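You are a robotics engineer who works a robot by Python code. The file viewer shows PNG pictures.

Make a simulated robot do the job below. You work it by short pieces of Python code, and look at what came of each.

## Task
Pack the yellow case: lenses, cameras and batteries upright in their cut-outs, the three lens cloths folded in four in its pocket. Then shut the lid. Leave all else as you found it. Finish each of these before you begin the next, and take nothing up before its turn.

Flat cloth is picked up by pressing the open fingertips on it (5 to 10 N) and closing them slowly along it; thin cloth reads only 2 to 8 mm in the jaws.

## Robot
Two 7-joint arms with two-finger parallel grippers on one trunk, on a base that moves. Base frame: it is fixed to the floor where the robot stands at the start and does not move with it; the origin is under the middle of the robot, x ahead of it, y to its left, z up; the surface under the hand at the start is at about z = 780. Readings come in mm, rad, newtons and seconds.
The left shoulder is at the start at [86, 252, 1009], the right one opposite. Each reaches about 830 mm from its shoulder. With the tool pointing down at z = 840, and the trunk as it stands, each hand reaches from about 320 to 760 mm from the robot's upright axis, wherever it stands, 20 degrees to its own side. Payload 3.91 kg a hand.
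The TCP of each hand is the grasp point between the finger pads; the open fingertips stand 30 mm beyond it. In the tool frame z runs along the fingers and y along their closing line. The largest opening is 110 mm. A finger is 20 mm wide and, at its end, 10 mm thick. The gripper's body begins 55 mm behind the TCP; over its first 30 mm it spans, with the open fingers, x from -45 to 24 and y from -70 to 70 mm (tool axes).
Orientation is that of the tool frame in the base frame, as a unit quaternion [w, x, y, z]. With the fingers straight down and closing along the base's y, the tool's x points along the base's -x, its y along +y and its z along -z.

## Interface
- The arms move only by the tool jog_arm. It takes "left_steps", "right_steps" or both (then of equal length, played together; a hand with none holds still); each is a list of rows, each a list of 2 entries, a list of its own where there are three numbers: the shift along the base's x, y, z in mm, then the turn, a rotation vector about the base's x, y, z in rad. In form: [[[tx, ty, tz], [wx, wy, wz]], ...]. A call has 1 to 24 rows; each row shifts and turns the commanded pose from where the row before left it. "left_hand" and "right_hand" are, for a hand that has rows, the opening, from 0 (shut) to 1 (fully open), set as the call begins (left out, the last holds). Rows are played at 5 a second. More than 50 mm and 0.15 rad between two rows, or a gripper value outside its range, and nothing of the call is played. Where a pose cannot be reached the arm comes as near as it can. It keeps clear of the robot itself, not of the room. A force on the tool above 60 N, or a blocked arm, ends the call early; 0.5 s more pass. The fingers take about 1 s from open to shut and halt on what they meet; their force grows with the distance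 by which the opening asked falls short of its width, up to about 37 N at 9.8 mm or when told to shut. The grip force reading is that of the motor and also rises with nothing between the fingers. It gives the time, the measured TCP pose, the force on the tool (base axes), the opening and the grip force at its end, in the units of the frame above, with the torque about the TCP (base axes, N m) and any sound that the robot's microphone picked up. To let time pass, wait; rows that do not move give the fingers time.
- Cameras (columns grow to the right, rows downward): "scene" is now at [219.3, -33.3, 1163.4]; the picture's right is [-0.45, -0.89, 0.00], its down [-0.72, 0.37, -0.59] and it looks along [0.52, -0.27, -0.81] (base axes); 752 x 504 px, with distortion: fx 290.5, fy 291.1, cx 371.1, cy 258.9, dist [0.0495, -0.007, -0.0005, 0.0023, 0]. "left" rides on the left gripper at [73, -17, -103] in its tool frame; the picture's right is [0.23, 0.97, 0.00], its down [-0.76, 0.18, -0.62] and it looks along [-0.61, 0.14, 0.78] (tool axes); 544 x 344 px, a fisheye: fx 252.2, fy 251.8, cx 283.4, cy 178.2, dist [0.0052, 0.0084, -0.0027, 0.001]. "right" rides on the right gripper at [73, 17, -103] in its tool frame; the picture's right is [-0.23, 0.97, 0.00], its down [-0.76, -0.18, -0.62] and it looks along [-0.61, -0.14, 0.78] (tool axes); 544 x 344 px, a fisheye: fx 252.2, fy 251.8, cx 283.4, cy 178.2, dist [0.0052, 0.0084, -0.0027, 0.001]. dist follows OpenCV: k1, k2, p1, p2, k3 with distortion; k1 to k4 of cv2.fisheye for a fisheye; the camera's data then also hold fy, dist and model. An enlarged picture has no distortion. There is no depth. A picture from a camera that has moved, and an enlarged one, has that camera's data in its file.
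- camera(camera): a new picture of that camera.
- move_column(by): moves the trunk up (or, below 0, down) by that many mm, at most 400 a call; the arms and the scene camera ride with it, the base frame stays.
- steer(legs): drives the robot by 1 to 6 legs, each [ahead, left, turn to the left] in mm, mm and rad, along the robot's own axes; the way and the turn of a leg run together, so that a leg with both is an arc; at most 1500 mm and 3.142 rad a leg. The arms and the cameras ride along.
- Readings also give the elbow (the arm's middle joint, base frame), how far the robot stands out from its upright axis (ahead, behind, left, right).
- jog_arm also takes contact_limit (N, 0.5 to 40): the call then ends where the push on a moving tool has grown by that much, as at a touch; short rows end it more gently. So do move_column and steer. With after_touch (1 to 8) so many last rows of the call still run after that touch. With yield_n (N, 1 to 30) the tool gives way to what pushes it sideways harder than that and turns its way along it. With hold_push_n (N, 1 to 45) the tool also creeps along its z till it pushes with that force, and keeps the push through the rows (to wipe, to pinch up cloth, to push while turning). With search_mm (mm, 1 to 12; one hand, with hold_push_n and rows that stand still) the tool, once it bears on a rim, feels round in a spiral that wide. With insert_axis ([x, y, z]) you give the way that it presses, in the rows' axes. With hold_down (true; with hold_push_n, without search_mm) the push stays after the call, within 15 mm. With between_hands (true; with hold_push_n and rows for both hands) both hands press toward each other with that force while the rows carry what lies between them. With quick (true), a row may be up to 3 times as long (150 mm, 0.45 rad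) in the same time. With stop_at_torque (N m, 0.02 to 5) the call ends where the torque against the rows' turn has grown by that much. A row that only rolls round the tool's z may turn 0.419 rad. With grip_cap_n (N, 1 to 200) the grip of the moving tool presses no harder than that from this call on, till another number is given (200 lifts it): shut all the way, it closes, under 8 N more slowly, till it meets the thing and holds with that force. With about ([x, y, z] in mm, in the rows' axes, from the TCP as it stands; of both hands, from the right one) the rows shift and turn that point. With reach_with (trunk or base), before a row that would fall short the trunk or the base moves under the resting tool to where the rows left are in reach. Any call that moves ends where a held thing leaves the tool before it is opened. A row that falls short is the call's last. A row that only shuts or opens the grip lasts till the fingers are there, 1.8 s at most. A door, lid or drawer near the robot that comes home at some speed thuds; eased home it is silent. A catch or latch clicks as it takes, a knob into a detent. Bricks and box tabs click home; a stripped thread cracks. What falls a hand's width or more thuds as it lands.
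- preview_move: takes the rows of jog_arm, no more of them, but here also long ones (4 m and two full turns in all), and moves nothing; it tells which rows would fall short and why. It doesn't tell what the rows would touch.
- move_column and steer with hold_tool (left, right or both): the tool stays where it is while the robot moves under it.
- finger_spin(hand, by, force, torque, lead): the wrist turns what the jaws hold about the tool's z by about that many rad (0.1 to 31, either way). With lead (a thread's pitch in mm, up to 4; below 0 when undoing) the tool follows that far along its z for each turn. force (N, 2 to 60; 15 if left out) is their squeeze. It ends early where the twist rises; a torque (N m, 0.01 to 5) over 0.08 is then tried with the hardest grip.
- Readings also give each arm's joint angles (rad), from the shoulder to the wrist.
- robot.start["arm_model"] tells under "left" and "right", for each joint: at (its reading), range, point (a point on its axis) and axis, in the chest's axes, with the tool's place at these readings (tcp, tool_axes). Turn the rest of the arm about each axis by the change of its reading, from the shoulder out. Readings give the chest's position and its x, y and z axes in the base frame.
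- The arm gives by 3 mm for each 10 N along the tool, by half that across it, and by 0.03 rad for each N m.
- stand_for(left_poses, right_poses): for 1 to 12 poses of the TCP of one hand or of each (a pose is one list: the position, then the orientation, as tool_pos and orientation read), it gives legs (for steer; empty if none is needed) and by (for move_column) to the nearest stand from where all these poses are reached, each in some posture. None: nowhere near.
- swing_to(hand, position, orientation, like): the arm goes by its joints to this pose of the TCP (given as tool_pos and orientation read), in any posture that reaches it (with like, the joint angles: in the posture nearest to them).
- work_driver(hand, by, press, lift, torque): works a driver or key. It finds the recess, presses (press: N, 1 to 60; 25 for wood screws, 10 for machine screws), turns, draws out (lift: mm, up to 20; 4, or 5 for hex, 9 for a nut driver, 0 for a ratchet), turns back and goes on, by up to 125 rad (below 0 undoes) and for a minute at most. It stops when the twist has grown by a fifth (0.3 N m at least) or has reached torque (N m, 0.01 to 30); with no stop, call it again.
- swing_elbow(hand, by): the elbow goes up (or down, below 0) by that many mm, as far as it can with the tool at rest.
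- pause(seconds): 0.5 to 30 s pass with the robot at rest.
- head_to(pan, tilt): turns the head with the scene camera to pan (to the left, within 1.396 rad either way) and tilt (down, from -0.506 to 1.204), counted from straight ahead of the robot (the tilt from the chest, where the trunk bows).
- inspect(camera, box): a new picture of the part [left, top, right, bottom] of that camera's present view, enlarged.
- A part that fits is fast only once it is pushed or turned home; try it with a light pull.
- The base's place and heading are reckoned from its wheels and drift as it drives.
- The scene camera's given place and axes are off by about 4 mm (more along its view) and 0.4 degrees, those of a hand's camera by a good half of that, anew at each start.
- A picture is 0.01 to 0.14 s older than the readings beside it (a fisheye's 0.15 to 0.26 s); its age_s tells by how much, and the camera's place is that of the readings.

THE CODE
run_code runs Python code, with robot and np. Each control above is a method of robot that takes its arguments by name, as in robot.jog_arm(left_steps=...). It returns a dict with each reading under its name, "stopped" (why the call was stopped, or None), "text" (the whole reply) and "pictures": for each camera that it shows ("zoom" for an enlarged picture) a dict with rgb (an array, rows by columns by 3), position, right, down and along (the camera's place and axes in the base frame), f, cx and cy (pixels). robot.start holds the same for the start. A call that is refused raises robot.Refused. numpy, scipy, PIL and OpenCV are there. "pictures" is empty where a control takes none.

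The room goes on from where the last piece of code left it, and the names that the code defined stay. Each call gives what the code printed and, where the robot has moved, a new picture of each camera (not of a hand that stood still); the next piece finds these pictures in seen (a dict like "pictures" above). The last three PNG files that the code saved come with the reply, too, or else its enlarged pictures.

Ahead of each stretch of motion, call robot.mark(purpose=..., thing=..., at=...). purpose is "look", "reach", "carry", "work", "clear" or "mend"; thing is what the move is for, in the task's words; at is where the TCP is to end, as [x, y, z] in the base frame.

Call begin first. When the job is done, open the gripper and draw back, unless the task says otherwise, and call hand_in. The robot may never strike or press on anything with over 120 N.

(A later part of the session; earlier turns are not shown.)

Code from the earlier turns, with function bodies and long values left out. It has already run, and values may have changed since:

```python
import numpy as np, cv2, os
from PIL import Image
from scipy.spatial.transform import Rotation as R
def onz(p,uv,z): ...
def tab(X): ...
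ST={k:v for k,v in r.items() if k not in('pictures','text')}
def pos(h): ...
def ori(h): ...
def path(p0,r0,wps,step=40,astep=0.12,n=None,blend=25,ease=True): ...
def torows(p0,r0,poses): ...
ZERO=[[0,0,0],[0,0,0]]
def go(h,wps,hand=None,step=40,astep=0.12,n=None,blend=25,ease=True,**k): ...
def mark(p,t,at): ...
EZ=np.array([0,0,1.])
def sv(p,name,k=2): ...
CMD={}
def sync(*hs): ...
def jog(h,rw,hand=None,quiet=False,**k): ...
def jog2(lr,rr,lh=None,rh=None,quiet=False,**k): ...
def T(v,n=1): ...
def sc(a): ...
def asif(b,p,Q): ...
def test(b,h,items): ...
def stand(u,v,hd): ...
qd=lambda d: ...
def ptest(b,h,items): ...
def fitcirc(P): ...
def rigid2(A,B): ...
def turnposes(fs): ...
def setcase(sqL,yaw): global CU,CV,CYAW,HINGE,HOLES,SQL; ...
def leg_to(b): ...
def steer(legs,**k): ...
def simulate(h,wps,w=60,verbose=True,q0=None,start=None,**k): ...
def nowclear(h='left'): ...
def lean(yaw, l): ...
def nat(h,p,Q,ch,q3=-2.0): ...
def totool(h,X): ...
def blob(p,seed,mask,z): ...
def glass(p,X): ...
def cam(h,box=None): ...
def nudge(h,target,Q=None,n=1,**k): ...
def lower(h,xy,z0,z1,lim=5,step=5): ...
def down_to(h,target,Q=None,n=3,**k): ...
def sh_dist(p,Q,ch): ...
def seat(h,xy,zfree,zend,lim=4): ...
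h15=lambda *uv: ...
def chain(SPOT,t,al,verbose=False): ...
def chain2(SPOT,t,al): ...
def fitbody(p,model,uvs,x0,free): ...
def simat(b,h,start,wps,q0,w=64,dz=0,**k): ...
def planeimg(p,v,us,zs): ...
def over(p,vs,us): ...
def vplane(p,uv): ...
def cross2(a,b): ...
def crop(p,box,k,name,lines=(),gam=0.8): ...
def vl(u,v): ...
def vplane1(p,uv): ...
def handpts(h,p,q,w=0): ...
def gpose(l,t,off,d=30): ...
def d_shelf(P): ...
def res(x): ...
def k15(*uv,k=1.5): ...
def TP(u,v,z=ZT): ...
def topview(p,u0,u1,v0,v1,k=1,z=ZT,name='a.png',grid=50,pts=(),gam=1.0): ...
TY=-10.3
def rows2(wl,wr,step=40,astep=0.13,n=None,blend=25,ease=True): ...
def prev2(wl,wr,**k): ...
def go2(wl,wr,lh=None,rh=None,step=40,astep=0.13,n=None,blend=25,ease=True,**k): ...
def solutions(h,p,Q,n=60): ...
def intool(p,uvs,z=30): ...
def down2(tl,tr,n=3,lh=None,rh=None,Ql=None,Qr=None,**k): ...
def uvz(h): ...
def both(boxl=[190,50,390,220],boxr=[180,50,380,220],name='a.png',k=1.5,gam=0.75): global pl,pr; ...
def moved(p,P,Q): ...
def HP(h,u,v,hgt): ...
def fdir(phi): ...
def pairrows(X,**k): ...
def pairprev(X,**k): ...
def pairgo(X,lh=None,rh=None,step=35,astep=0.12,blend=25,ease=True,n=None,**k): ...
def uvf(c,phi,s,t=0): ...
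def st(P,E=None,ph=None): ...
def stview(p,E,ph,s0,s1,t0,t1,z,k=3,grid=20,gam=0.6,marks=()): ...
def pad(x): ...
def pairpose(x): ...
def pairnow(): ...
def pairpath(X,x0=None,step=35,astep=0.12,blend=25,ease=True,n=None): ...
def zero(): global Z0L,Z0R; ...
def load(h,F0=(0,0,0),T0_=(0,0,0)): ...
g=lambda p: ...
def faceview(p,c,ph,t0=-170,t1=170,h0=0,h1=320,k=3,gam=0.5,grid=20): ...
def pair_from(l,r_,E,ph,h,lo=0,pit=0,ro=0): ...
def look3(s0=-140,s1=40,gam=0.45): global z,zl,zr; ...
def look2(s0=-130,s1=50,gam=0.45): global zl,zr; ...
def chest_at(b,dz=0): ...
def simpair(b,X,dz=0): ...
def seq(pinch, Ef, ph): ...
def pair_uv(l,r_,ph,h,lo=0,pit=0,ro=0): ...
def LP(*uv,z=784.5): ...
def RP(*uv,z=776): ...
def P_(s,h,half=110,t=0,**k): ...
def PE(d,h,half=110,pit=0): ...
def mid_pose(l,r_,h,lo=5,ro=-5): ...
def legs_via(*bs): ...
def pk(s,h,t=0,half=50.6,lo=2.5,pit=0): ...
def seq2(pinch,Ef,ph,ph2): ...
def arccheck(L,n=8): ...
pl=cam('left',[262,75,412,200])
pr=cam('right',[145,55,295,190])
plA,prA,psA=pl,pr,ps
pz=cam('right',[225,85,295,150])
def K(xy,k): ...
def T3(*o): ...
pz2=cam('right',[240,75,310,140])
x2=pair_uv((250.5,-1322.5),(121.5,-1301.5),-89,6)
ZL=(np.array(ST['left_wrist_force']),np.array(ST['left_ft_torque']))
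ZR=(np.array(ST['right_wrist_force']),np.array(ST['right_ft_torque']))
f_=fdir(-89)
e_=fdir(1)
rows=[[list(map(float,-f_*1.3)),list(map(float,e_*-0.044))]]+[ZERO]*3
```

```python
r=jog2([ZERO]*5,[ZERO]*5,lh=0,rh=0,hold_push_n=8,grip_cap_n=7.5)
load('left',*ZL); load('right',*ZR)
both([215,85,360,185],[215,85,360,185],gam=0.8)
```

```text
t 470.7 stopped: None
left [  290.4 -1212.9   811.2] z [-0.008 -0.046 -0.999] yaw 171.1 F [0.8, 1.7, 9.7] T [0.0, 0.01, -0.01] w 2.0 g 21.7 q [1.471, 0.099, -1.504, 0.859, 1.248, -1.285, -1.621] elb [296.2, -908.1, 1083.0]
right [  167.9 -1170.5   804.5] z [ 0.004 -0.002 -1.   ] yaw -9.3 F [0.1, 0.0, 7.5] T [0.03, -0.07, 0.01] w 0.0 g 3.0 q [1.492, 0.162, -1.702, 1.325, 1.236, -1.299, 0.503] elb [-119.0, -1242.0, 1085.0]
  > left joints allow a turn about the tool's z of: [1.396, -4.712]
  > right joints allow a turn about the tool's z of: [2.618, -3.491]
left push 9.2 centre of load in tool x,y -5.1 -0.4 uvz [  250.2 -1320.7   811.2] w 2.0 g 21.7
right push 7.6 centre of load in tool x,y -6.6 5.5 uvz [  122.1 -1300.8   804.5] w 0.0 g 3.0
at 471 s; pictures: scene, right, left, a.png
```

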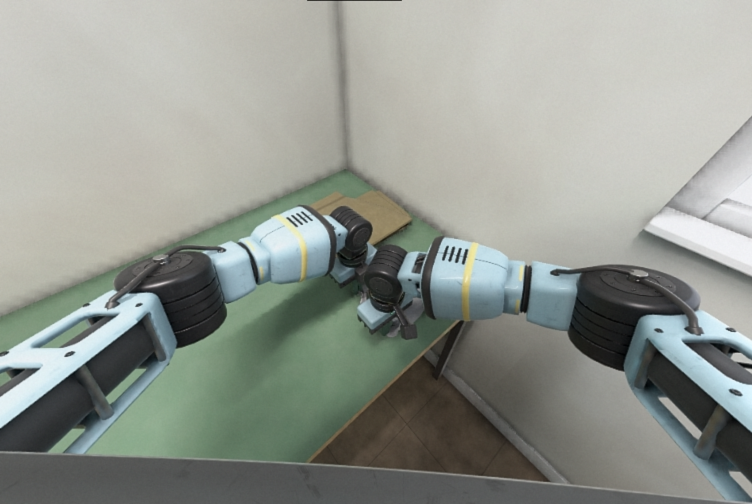

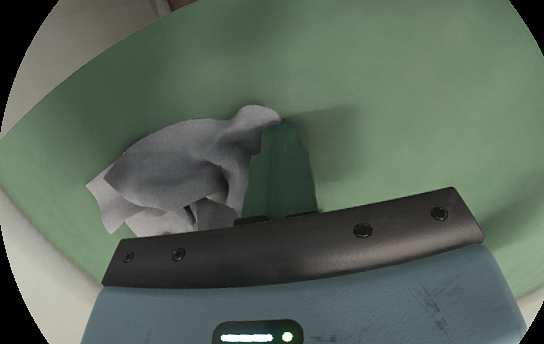

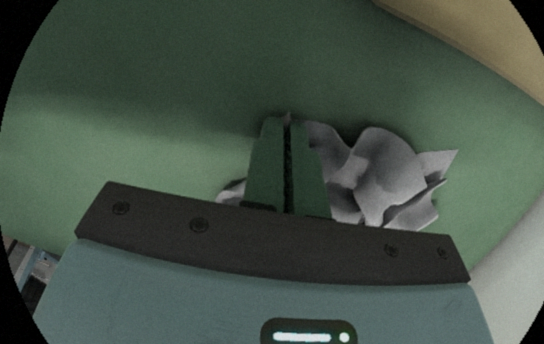

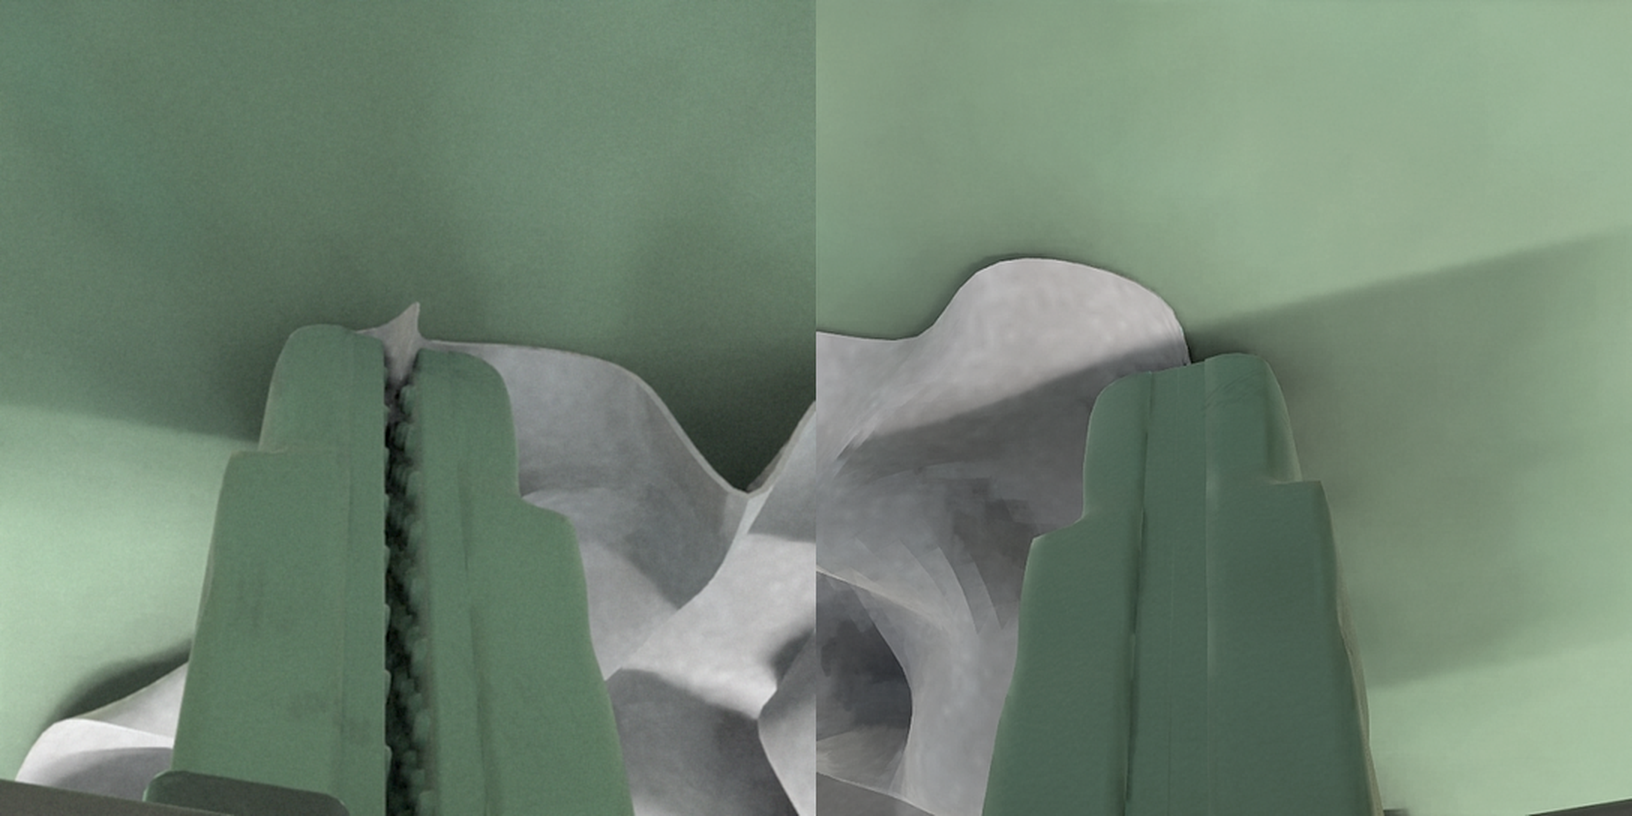

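```python
mark('mend','white lens cloth: near corner',pos('right')+EZ*45)
r=jog2([ZERO],T(EZ*14,1),grip_cap_n=25,lh=0,quiet=True)
r=jog('right',T(EZ*31-fdir(-89)*5,2),hand=38/110) if False else jog2([ZERO]*2,T(EZ*31,2),rh=38/110)
pr=cam('right',[180,60,350,200]); sv((255*(pr['rgb']/255.)**0.8).astype(np.uint8),'a.png',k=2)
ps=cam('scene',[345,285,425,350]); sv(ps,'b.png',k=1.5)
```

```text
t 472.7 stopped: None
left [  290.3 -1212.9   811.2] z [-0.006 -0.044 -0.999] yaw 170.8 F [0.9, 2.4, 9.6] T [0.02, 0.03, 0.0] w 2.0 g 22.8 q [1.471, 0.101, -1.506, 0.864, 1.246, -1.285, -1.621] elb [296.2, -908.1, 1083.0]
right [  167.6 -1170.4   845. ] z [-0.002  0.    -1.   ] yaw -9.4 F [-0.2, -0.2, -0.1] T [0.03, -0.03, 0.01] w 38.0 g 0.1 q [1.546, 0.19, -1.658, 1.407, 1.272, -1.377, 0.531] elb [-121.9, -1252.1, 1103.0]
  > left joints allow a turn about the tool's z of: [1.396, -4.712]
  > right joints allow a turn about the tool's z of: [2.618, -2.793]
at 473 s; pictures: scene, right, a.png, b.png
```

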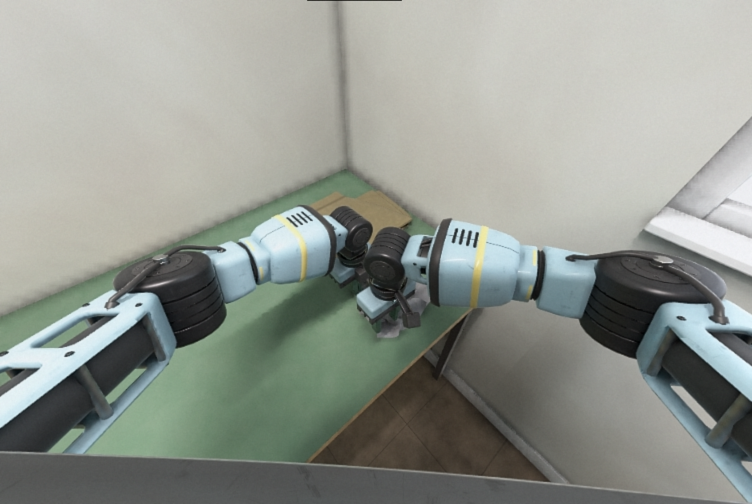

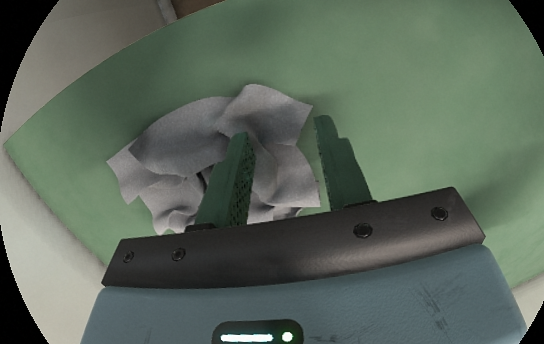

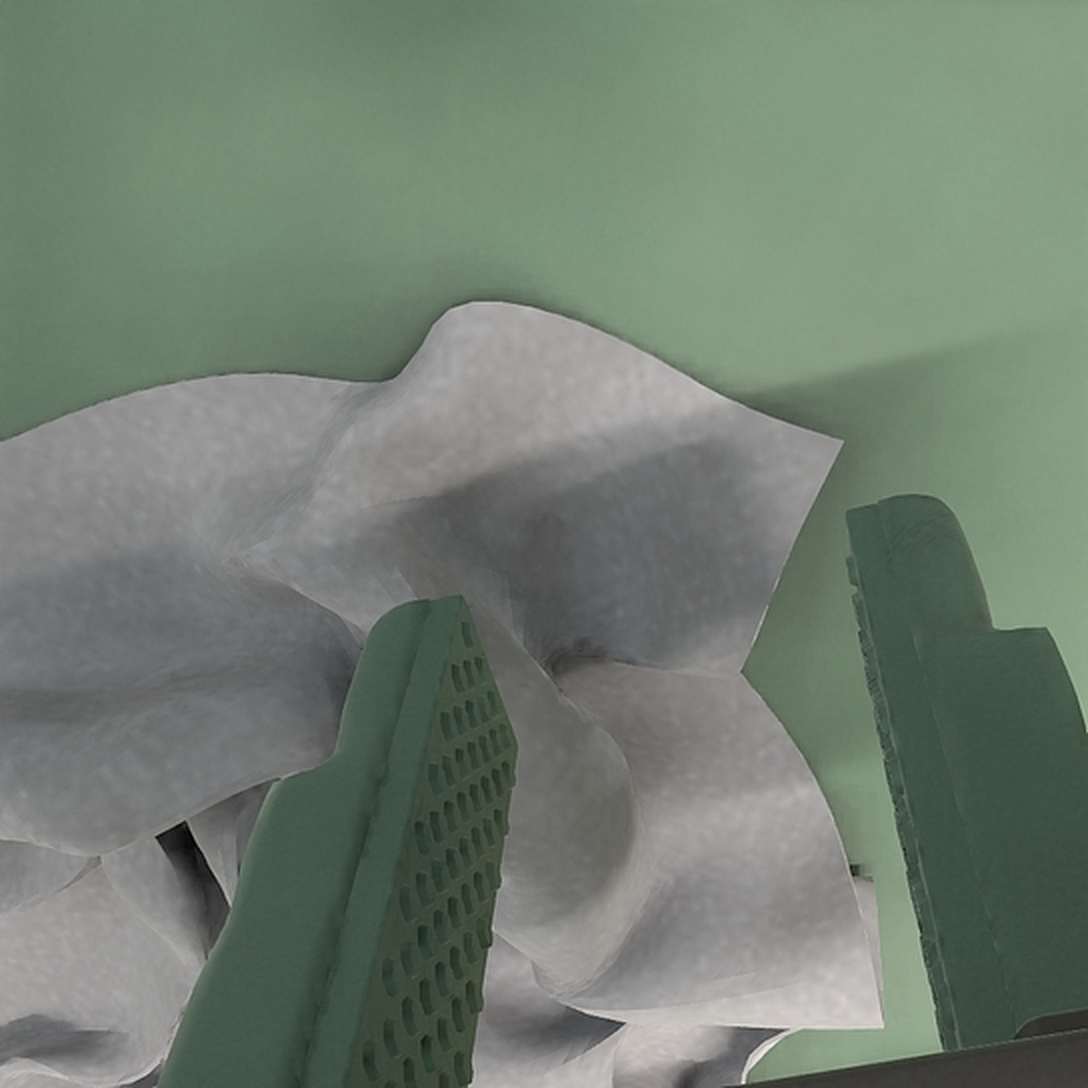

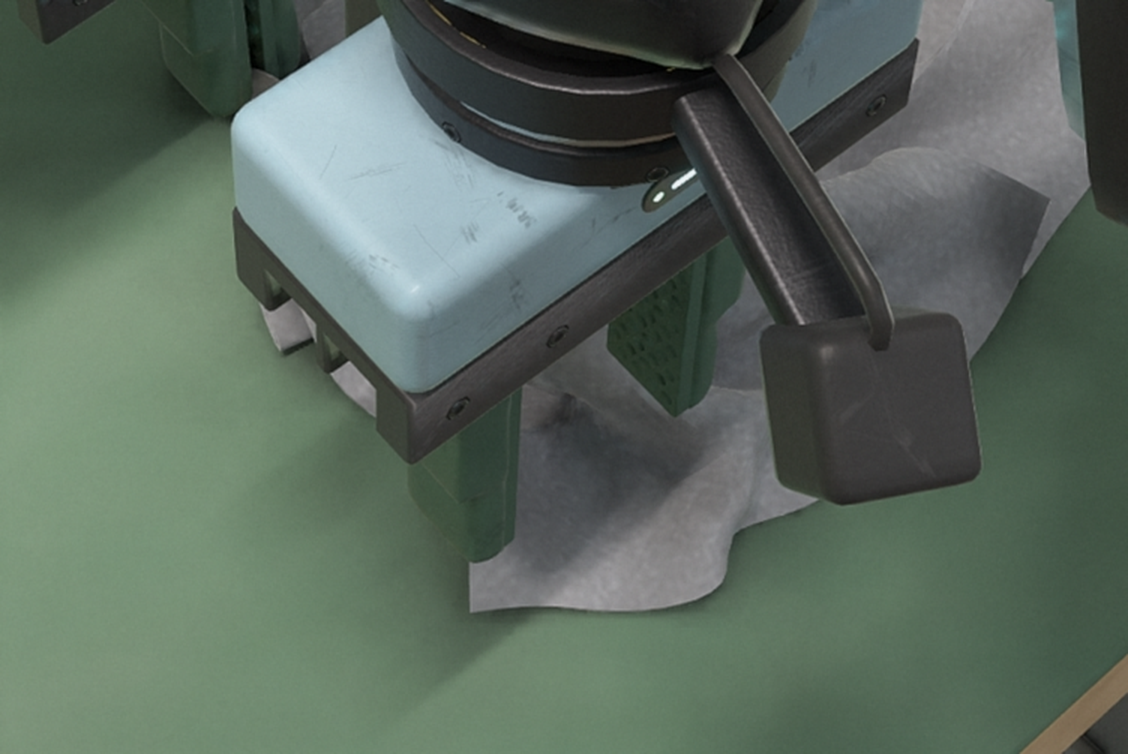

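```python
print(T3((pr,K((843,440),2)),(ps,K((470,611),1.5))),T3((pr,K((393,379),2)),(ps,K((735,535),1.5))),T3((pr,K((552,680),2)),(ps,K((572,398),1.5))))
print(tab(onz(pr,np.array([(843,440),(780,418),(720,392),(600,332),(490,302),(790,548),(742,672),(552,680)])/2,776)).round(1))
topview(pr,70,190,-1390,-1260,k=6,z=778,name='a.png',grid=10,gam=0.7)
pz3=cam('right',[270,85,325,150]); sv((255*(pz3['rgb']/255.)**0.8).astype(np.uint8),'b.png',k=1.5)
```

```text
(array([  120.8, -1278.7,   767.8]), [2.5, 2.5]) (array([  111. , -1342.6,   736.3]), [1.9, 1.9]) (array([  137. , -1319.4,   786.4]), [3.1, 3.1])
[[  120.1 -1279.2]
 [  115.6 -1286.4]
 [  110.9 -1293.1]
 [  100.8 -1305.6]
 [   94.6 -1317.4]
 [  133.2 -1288.1]
 [  150.3 -1297.6]
 [  145.9 -1323.8]]
at 473 s; pictures: a.png, b.png
```

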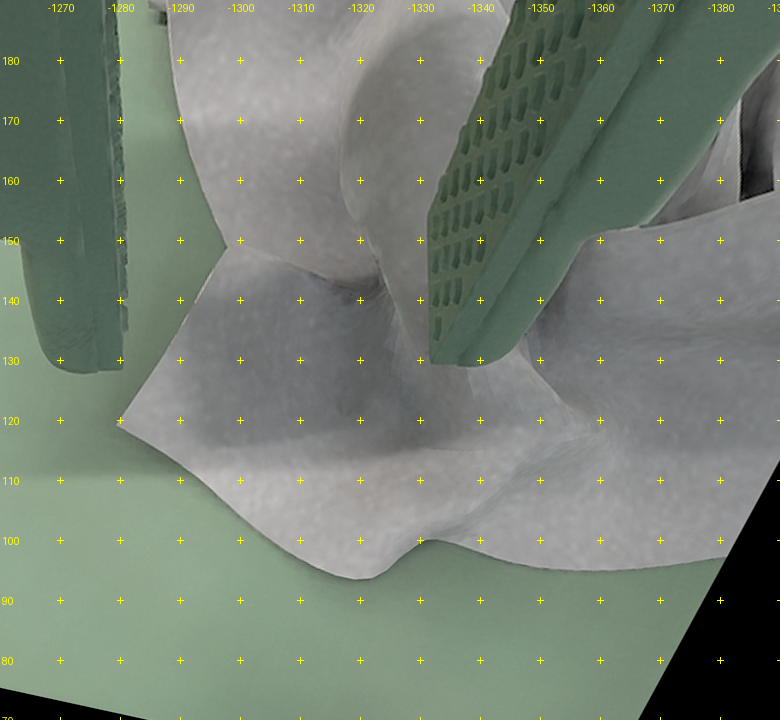

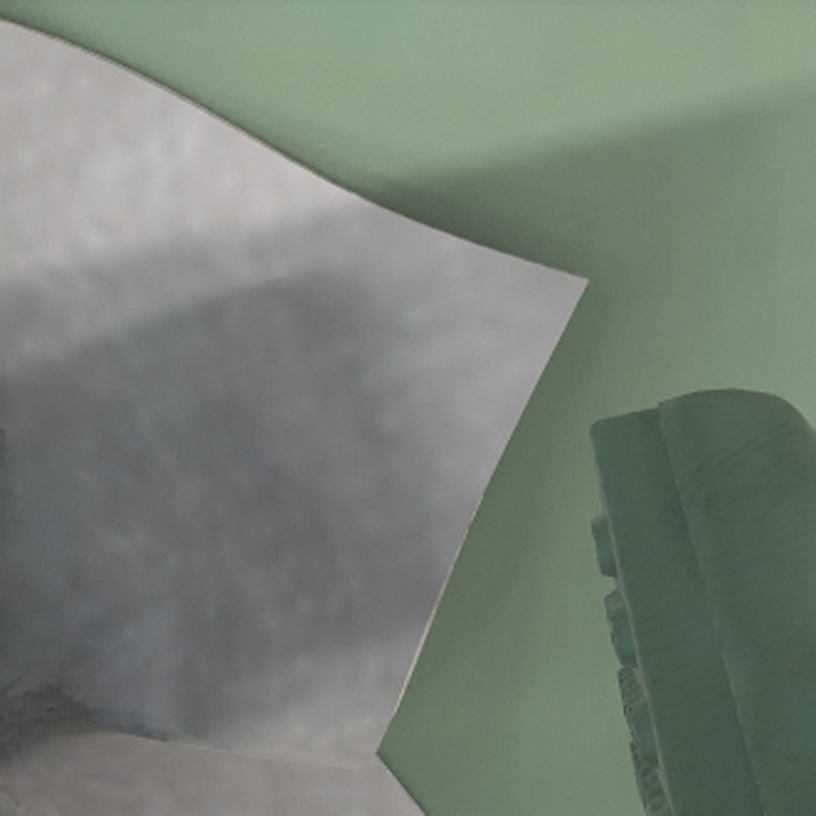

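```python
phR=-122
c=uvf([119.5,-1279.3],phR,23,11); print(c)
QRt=lean(TY+phR+90,0); pt=TP(c[0],c[1],774+6+30)
CMD['right']=(pos('right'),ori('right'))
rows=torows(*CMD['right'],list(path(*CMD['right'],[(pt+EZ*22,QRt),(pt,QRt)],step=18,astep=0.14))) if False else None
```

```text
[np.float64(116.64038598035698), np.float64(-1304.634218118163)]
at 473 s; pictures: none, as the robot has not moved
```

```python
def rows(h,wps,**k): return torows(*CMD[h],path(*CMD[h],wps,**k))
sync('right')
wps=[(pt+EZ*24,QRt),(pt,QRt)]
print(robot.preview_move(right_steps=rows('right',wps,step=18,astep=0.14))['text'])
mark('mend','white lens cloth: near corner',pt)
r=go('right',wps,hand=35/110,step=18,astep=0.14,blend=8,quiet=True)
ZR=(np.array(ST['right_wrist_force']),np.array(ST['right_ft_torque'])); print(ZR)
r=jog('right',[ZERO]*6,hold_push_n=8)
load('right',*ZR)
pr=cam('right',[205,80,355,190]); sv((255*(pr['rgb']/255.)**0.8).astype(np.uint8),'a.png',k=1.8)
```

```text
every row is in reach
(array([-0.2,  0.1,  0.3]), array([ 0.  , -0.05,  0.01]))
t 475.9 stopped: None
right [  161.6 -1172.7   804.3] z [-0.002 -0.006 -1.   ] yaw -42.1 F [-1.8, -0.9, 9.1] T [-0.04, 0.07, 0.02] w 35.0 g 0.0 q [1.449, 0.183, -1.637, 1.344, 1.182, -1.349, 1.061] elb [-127.9, -1241.0, 1074.2]
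  > right joints allow a turn about the tool's z of: [2.618, -4.014]
right push 8.8 centre of load in tool x,y 5.4 -6.2 uvz [  116.3 -1304.1   804.3] w 35.0 g 0.0
at 476 s; pictures: scene, right, a.png
```

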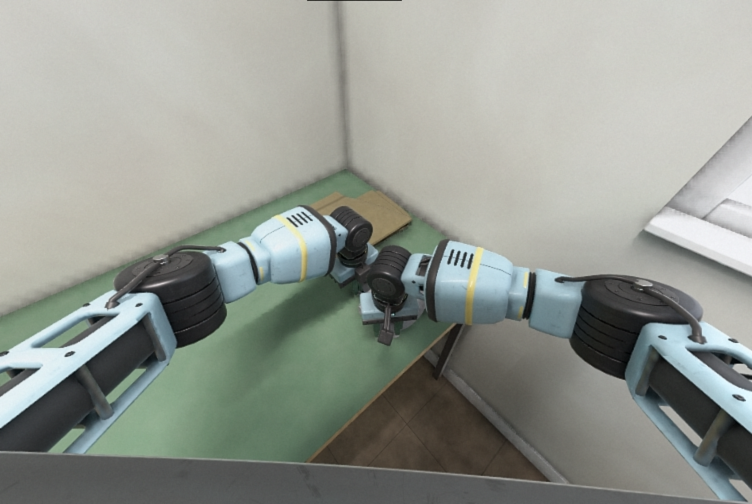

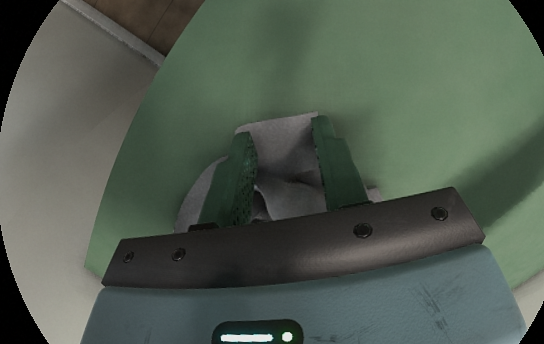

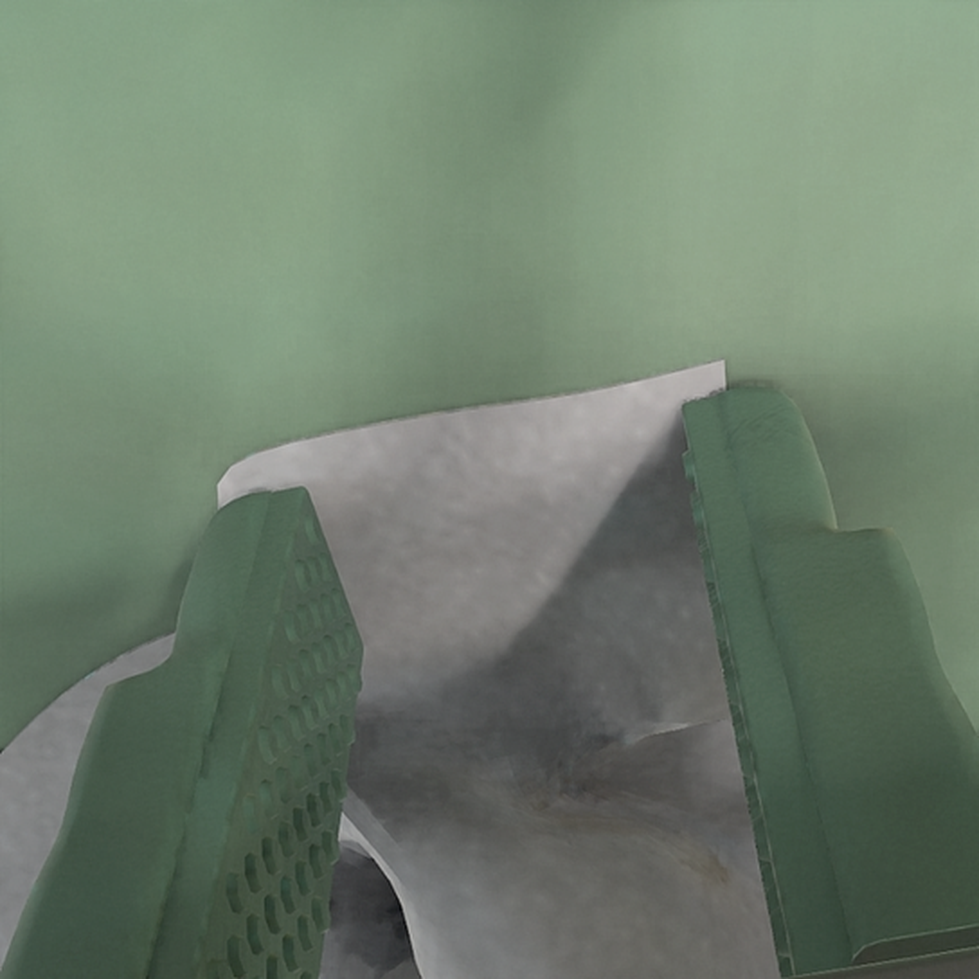

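```python
mark('work','white lens cloth: pinch the near corner',pos('right'))
r=jog('right',[ZERO]*5,hand=0,hold_push_n=8,grip_cap_n=7.5)
load('right',*ZR)
pr=cam('right',[205,80,355,190]); sv((255*(pr['rgb']/255.)**0.8).astype(np.uint8),'a.png',k=1.5)
```

```text
t 479.6 stopped: None
right [  161.9 -1173.2   804.3] z [-0.001 -0.008 -1.   ] yaw -42.5 F [-1.6, -2.7, 7.0] T [-0.05, 0.05, 0.02] w 2.2 g 9.2 q [1.447, 0.185, -1.634, 1.346, 1.175, -1.351, 1.068] elb [-128.1, -1241.1, 1072.9]
  > right joints allow a turn about the tool's z of: [2.618, -4.014]
right push 6.7 centre of load in tool x,y 10.0 -1.9 uvz [  116.6 -1304.6   804.3] w 2.2 g 9.2
at 480 s; pictures: scene, right, a.png
```

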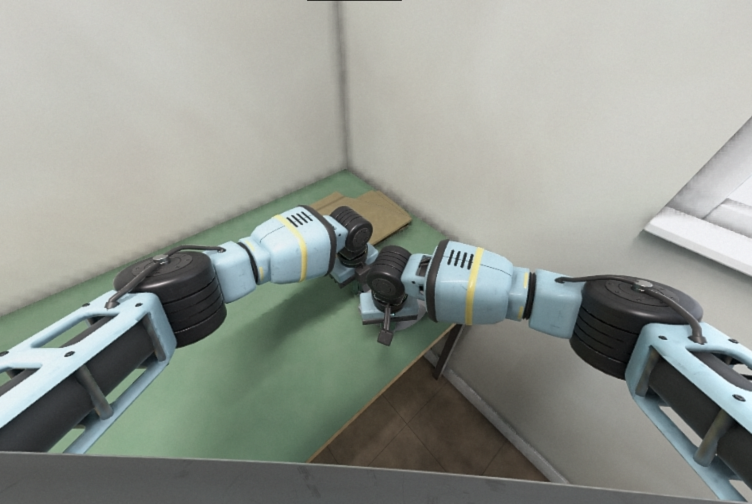

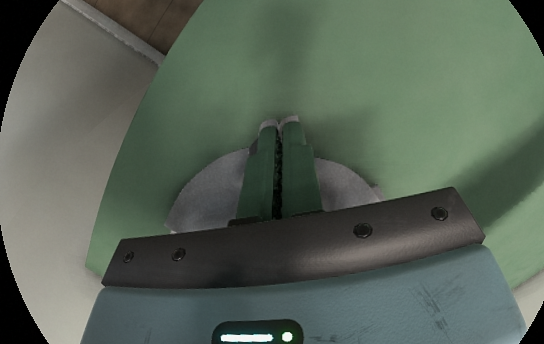

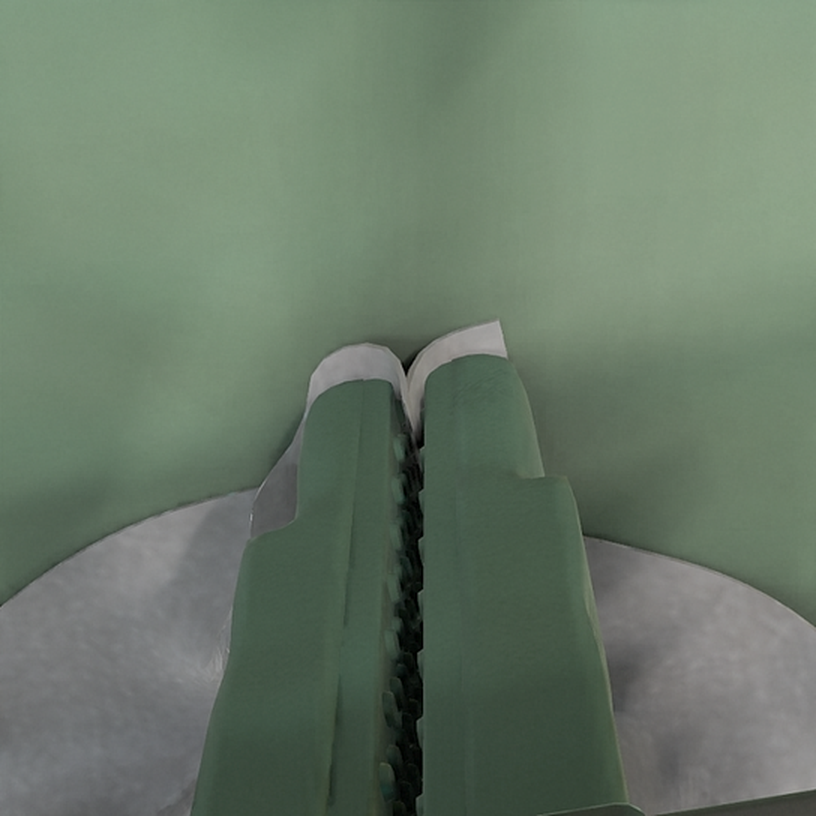

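```python
E0=[188,-1085]; phi=-87
x0=pairnow(); x0[6]=0; print(x0.round(1))
X=[[x0[0]+2,x0[1]+3,x0[2],x0[3]+1,40,0,0,0,x0[8]*0.8],[188,-1270,-88,85,150],[188,-1170,-87,97,236],P_(0,240,100)]
b=np.array(ST['robot x, y, heading'])
simpair(b,X[1:]+[P_(207,88),P_(70,5),[*uvf(E0,phi,90),3,50,5]])
PP=pairpath(X,x0=x0,step=42,astep=0.13)
st0=pairpose(x0); ex=[(ori(h)*st0[i][1].inv()).as_rotvec() for i,h in enumerate(('left','right'))]; print(np.degrees(ex).round(1))
wts=[0.93,0.72,0.5,0.28,0.08]+[0]*30
sync()
rl=torows(*CMD['left'],[(p[0][0],R.from_rotvec(ex[0]*w)*p[0][1]) for p,w in zip(PP,wts)])
rr=torows(*CMD['right'],[(p[1][0],R.from_rotvec(ex[1]*w)*p[1][1]) for p,w in zip(PP,wts)])
print(len(rl),max(np.linalg.norm(x[1]) for x in rr),max(np.linalg.norm(x[0]) for x in rr+rl),robot.preview_move(left_steps=rl,right_steps=rr)['text'])
```

```text
[  183.4 -1313.4   -88.9    66.6    -0.5    -0.1     0.     -1.6    19.8     0.1]
   [  188 -1270   -88    85   150] ok sw 545 q6 -1.59 q7 -1.47 vmin -1313 | ok sw 477 q6 -1.56 q7 0.67 vmin -1520
   [  188 -1170   -87    97   236] ok sw 470 q6 -1.74 q7 -1.38 vmin -1211 | ok sw 456 q6 -1.70 q7 0.92 vmin -1480
   [  188. -1085.   -87.   100.   240.] ok sw 414 q6 -1.75 q7 -1.39 vmin -1126 | ok sw 466 q6 -1.70 q7 1.08 vmin -1423
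   [  199. -1292.   -87.   110.    88.] ok sw 591 q6 -1.48 q7 -1.64 vmin -1332 | ok sw 481 q6 -1.45 q7 0.60 vmin -1529
   [  192. -1155.   -87.   110.     5.] ok sw 513 q6 -1.34 q7 -1.52 vmin -1196 | ok sw 496 q6 -1.38 q7 0.86 vmin -1451
   [  193. -1175.     3.    50.     5.] ok sw 430 q6 -1.50 q7 0.34 vmin -1171 | ok sw 599 q6 -1.24 q7 -1.15 vmin -1399
[[ -2.5   0.4  -0. ]
 [ -0.5  -0.1 -33.3]]
11 0.1325831407226531 38.34959402947487 every row is in reach
at 480 s; pictures: scene
```

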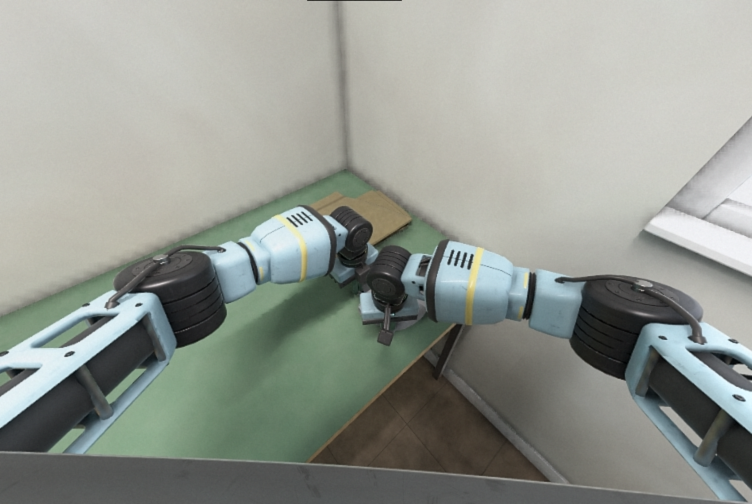

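```python
mark('carry','white lens cloth: lift and spread',pairpose(X[-1])[0][0])
r=jog2(rl,rr,lh=0,rh=0,grip_cap_n=25)
sync(); print(pairnow().round(1))
both([190,10,390,220],[180,10,380,220],gam=0.9)
```

```text
t 482.6 stopped: None
left [ 370.5 -982.6 1049.3] z [-0.004  0.002 -1.   ] yaw 172.5 F [0.3, 0.6, 0.6] T [-0.08, 0.05, 0.0] w 2.0 g 22.6 q [1.728, 0.932, -1.304, 1.927, 1.545, -1.74, -1.396] elb [433.1, -685.0, 1188.9]
right [ 172.  -956.8 1041.3] z [-0.001  0.01  -1.   ] yaw -7.1 F [0.1, -0.1, -0.1] T [0.02, 0.0, -0.01] w 2.0 g 21.4 q [1.787, -0.148, -1.447, 1.707, 1.51, -1.712, 1.077] elb [-27.8, -1189.1, 1188.0]
  > left joints allow a turn about the tool's z of: [1.571, -4.363]
  > right joints allow a turn about the tool's z of: [1.92, -4.014]
[  187.7 -1084.6   -87.2   100.1   237.1     0.      0.3    -0.5     0.1    -0.2]
at 483 s; pictures: scene, right, left, a.png
```

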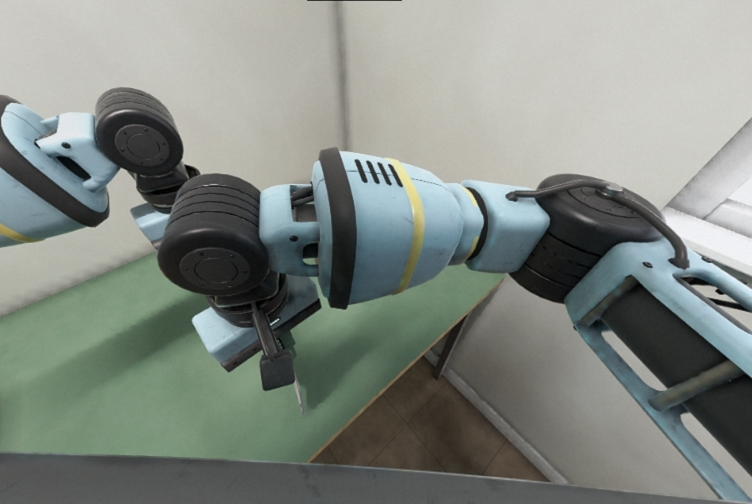

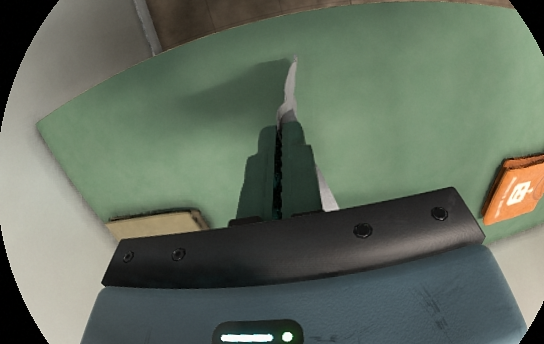

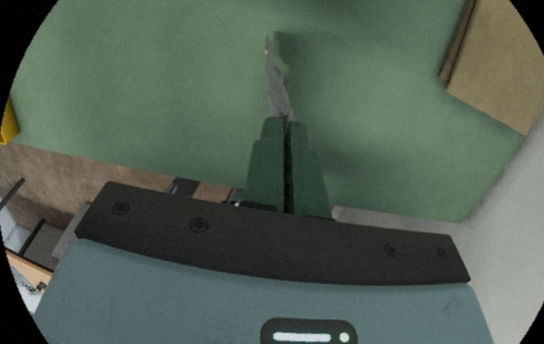

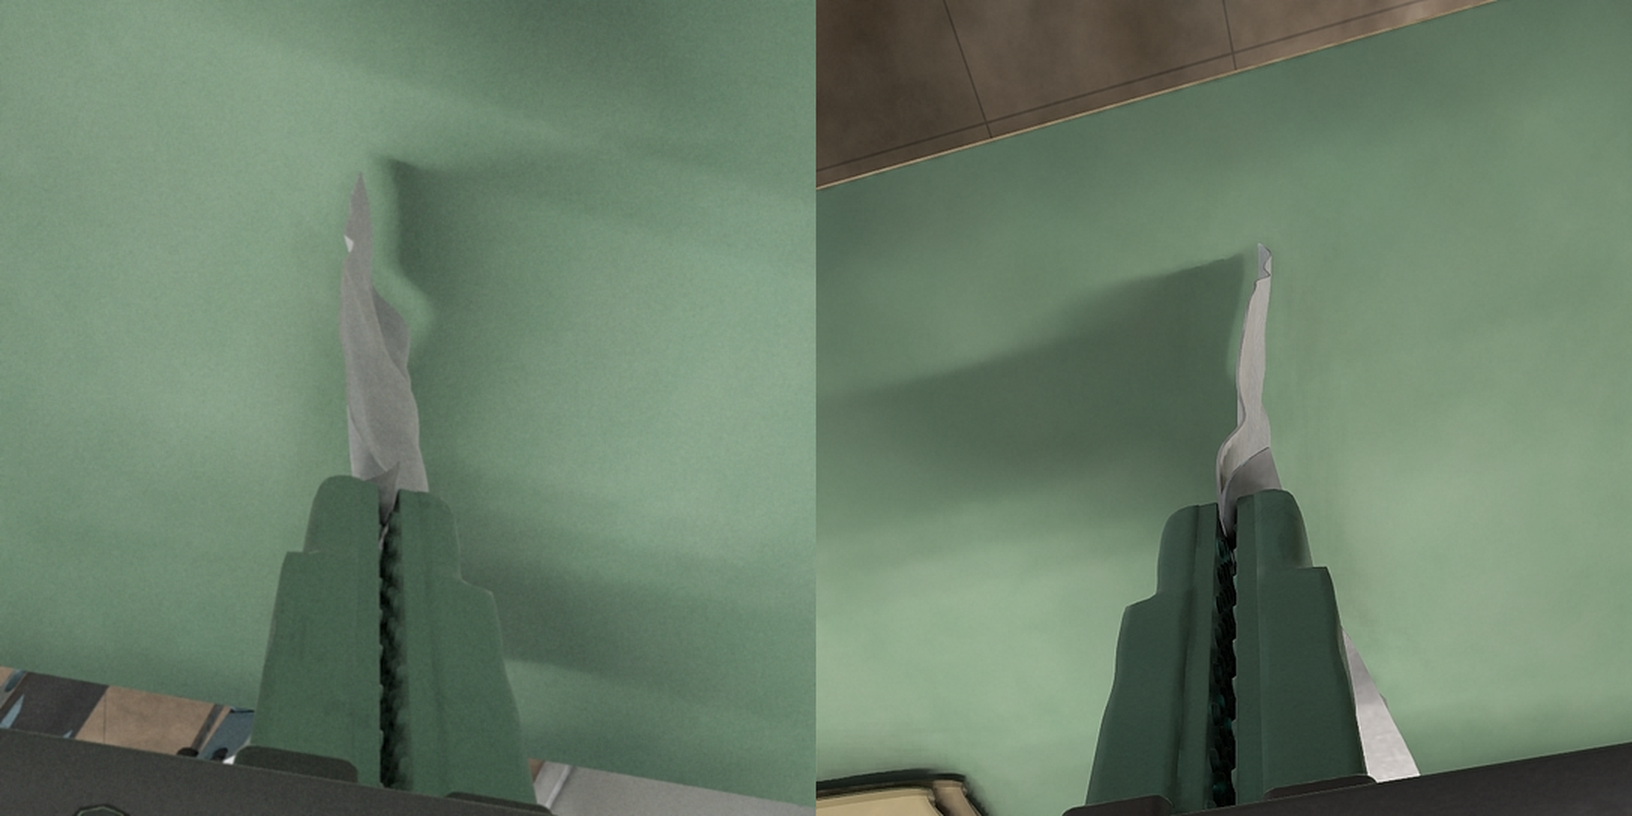

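```python
print(st(onz(pl,k15((360,172)),800)),st(onz(pr,k15((1260-816,243)),792)))
X=[P_(8,224,106),P_(60,190,108),P_(200,86,109)]
pairprev(X,step=30)
mark('work','white lens cloth: first fold',pairpose(X[-1])[0][0])
r=pairgo(X,step=30,blend=12)
both([50,20,330,220],[240,20,520,220],gam=0.9)
```

```text
[[-13.8 128.9]] [[ -12.2 -110.8]]
10 rows: every row is in reach
t 487.4 stopped: None
left [  353.7 -1182.    898.5] z [-0.    -0.004 -1.   ] yaw 172.7 F [-1.9, 0.6, 0.7] T [-0.05, 0.08, 0.0] w 2.0 g 22.5 q [1.585, 0.286, -1.424, 1.052, 1.297, -1.482, -1.623] elb [349.0, -875.0, 1122.9]
right [  137.7 -1155.1   889.1] z [ 0.006 -0.002 -1.   ] yaw -7.3 F [2.1, -0.1, -0.1] T [0.0, -0.07, -0.01] w 2.0 g 21.6 q [1.614, 0.284, -1.646, 1.646, 1.302, -1.442, 0.627] elb [-144.0, -1273.2, 1125.8]
  > left joints allow a turn about the tool's z of: [1.396, -4.712]
  > right joints allow a turn about the tool's z of: [2.443, -3.665]
pair [  198.4 -1285.1   -87.    108.7    85.6     0.2    -0.2     0.9    -0.8     0.2]
at 487 s; pictures: scene, right, left, a.png
```

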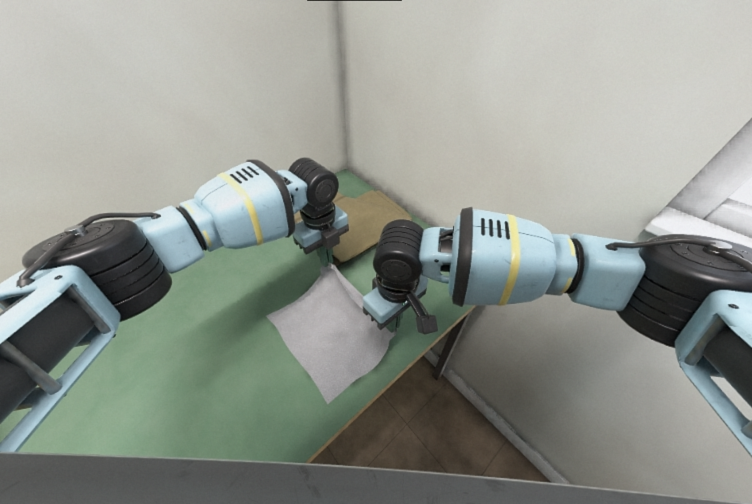

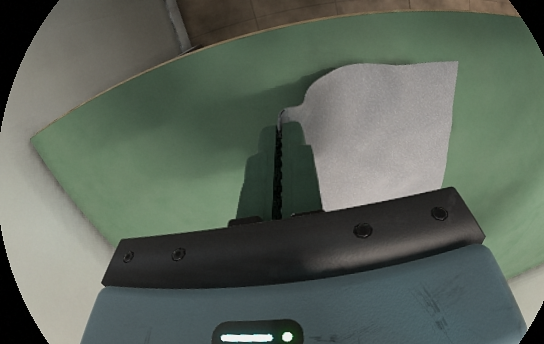

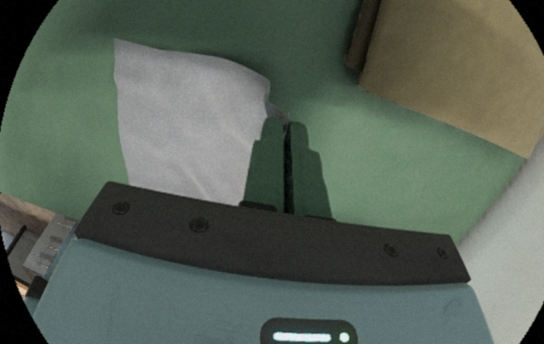

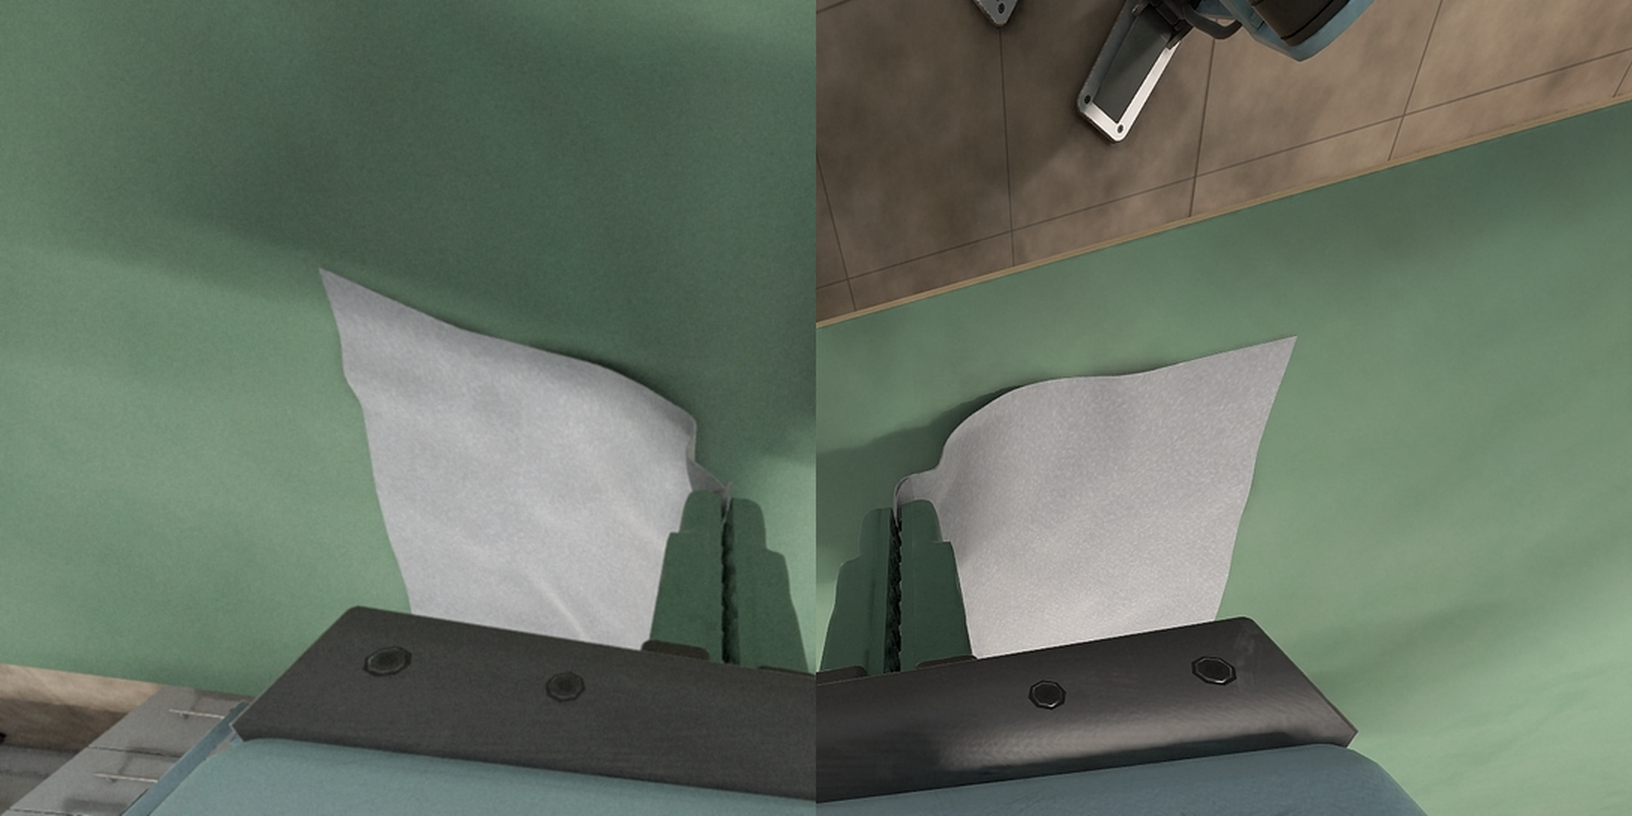

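```python
cl=st(onz(pl,k15((319,267)),783))[0]; cr=st(onz(pr,k15((1297-816,335)),776))[0]
print(cl,cr)
print('left side',st(onz(pl,k15((400,303),(460,329),(540,350)),783)),'edge',st(onz(pl,k15((362,410),(380,500),(408,600)),783)))
print('right side',st(onz(pr,k15((1220-816,356),(1150-816,372),(1070-816,377)),776)),'edge',st(onz(pr,k15((1262-816,440),(1240-816,530),(1220-816,610)),776)))
ps=cam('scene',[255,255,425,415]); a=stview(ps,E0,phi,-20,240,-160,160,783,k=3,gam=1.0); Image.fromarray(a).save('b.png')
```

```text
[ 32.3 137.1] [  26.4 -116.8]
left side [[ 60.7 131.5]
 [ 83.3 127.4]
 [116.  126.8]] edge [[ 34.4  82.7]
 [ 31.5  35.2]
 [ 32.  -34.6]]
right side [[  56.6 -115.8]
 [  85.7 -116.2]
 [ 120.6 -122.3]] edge [[ 28.8 -71.7]
 [ 27.1 -19.7]
 [ 25.5  41.3]]
at 487 s; pictures: b.png
```

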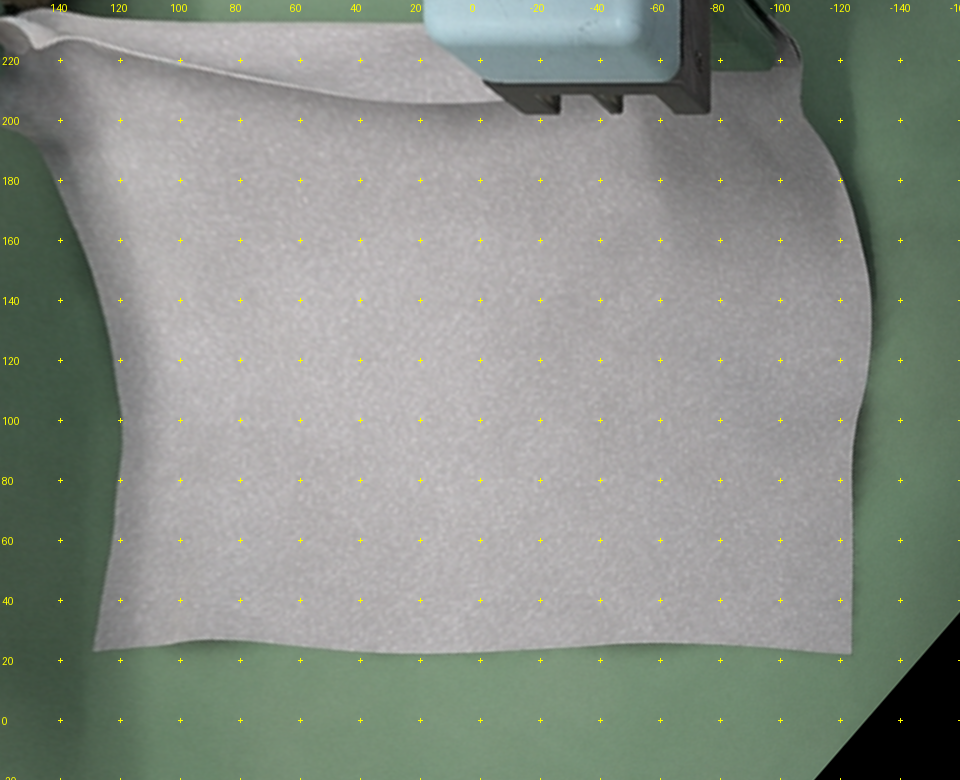

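```python
sync(); tc=7.5
def PE(d,h,half=108.5,pit=0,dr=-3): return pair_from((cl[0]+d,tc+half),(cr[0]+d+dr,tc-half),E0,phi,h,0,pit)
X=[PE(150,66),PE(115,62),PE(80,50),PE(54,32)]
pairprev(X,step=22)
mark('work','white lens cloth: first fold',pairpose(X[-1])[0][0])
r=pairgo(X,step=22,blend=12)
ps=cam('scene',[255,255,425,415]); sv(ps,'b.png',k=1.3)
both([160,40,420,220],[150,40,410,220],gam=0.9)
```

```text
8 rows: every row is in reach
t 489.5 stopped: None
left [  375.5 -1070.3   845.4] z [ 0.002  0.002 -1.   ] yaw 172.5 F [-1.3, 0.5, 0.7] T [-0.03, 0.08, 0.0] w 2.0 g 22.6 q [1.457, 0.623, -1.468, 1.461, 1.246, -1.393, -1.529] elb [397.8, -769.1, 1098.9]
right [  161.2 -1033.6   836.3] z [-0.006 -0.002 -1.   ] yaw -7.0 F [0.9, -0.3, 0.3] T [0.0, -0.14, -0.01] w 2.0 g 21.0 q [1.482, 0.024, -1.717, 1.578, 1.175, -1.433, 0.84] elb [-83.9, -1211.9, 1081.1]
  > left joints allow a turn about the tool's z of: [1.396, -5.585]
  > right joints allow a turn about the tool's z of: [2.793, -3.84]
pair [  199.6 -1166.2   -87.2   108.7    32.6    -0.2    -0.      0.6     8.5    -0.1]
at 490 s; pictures: scene, right, left, b.png, a.png
```

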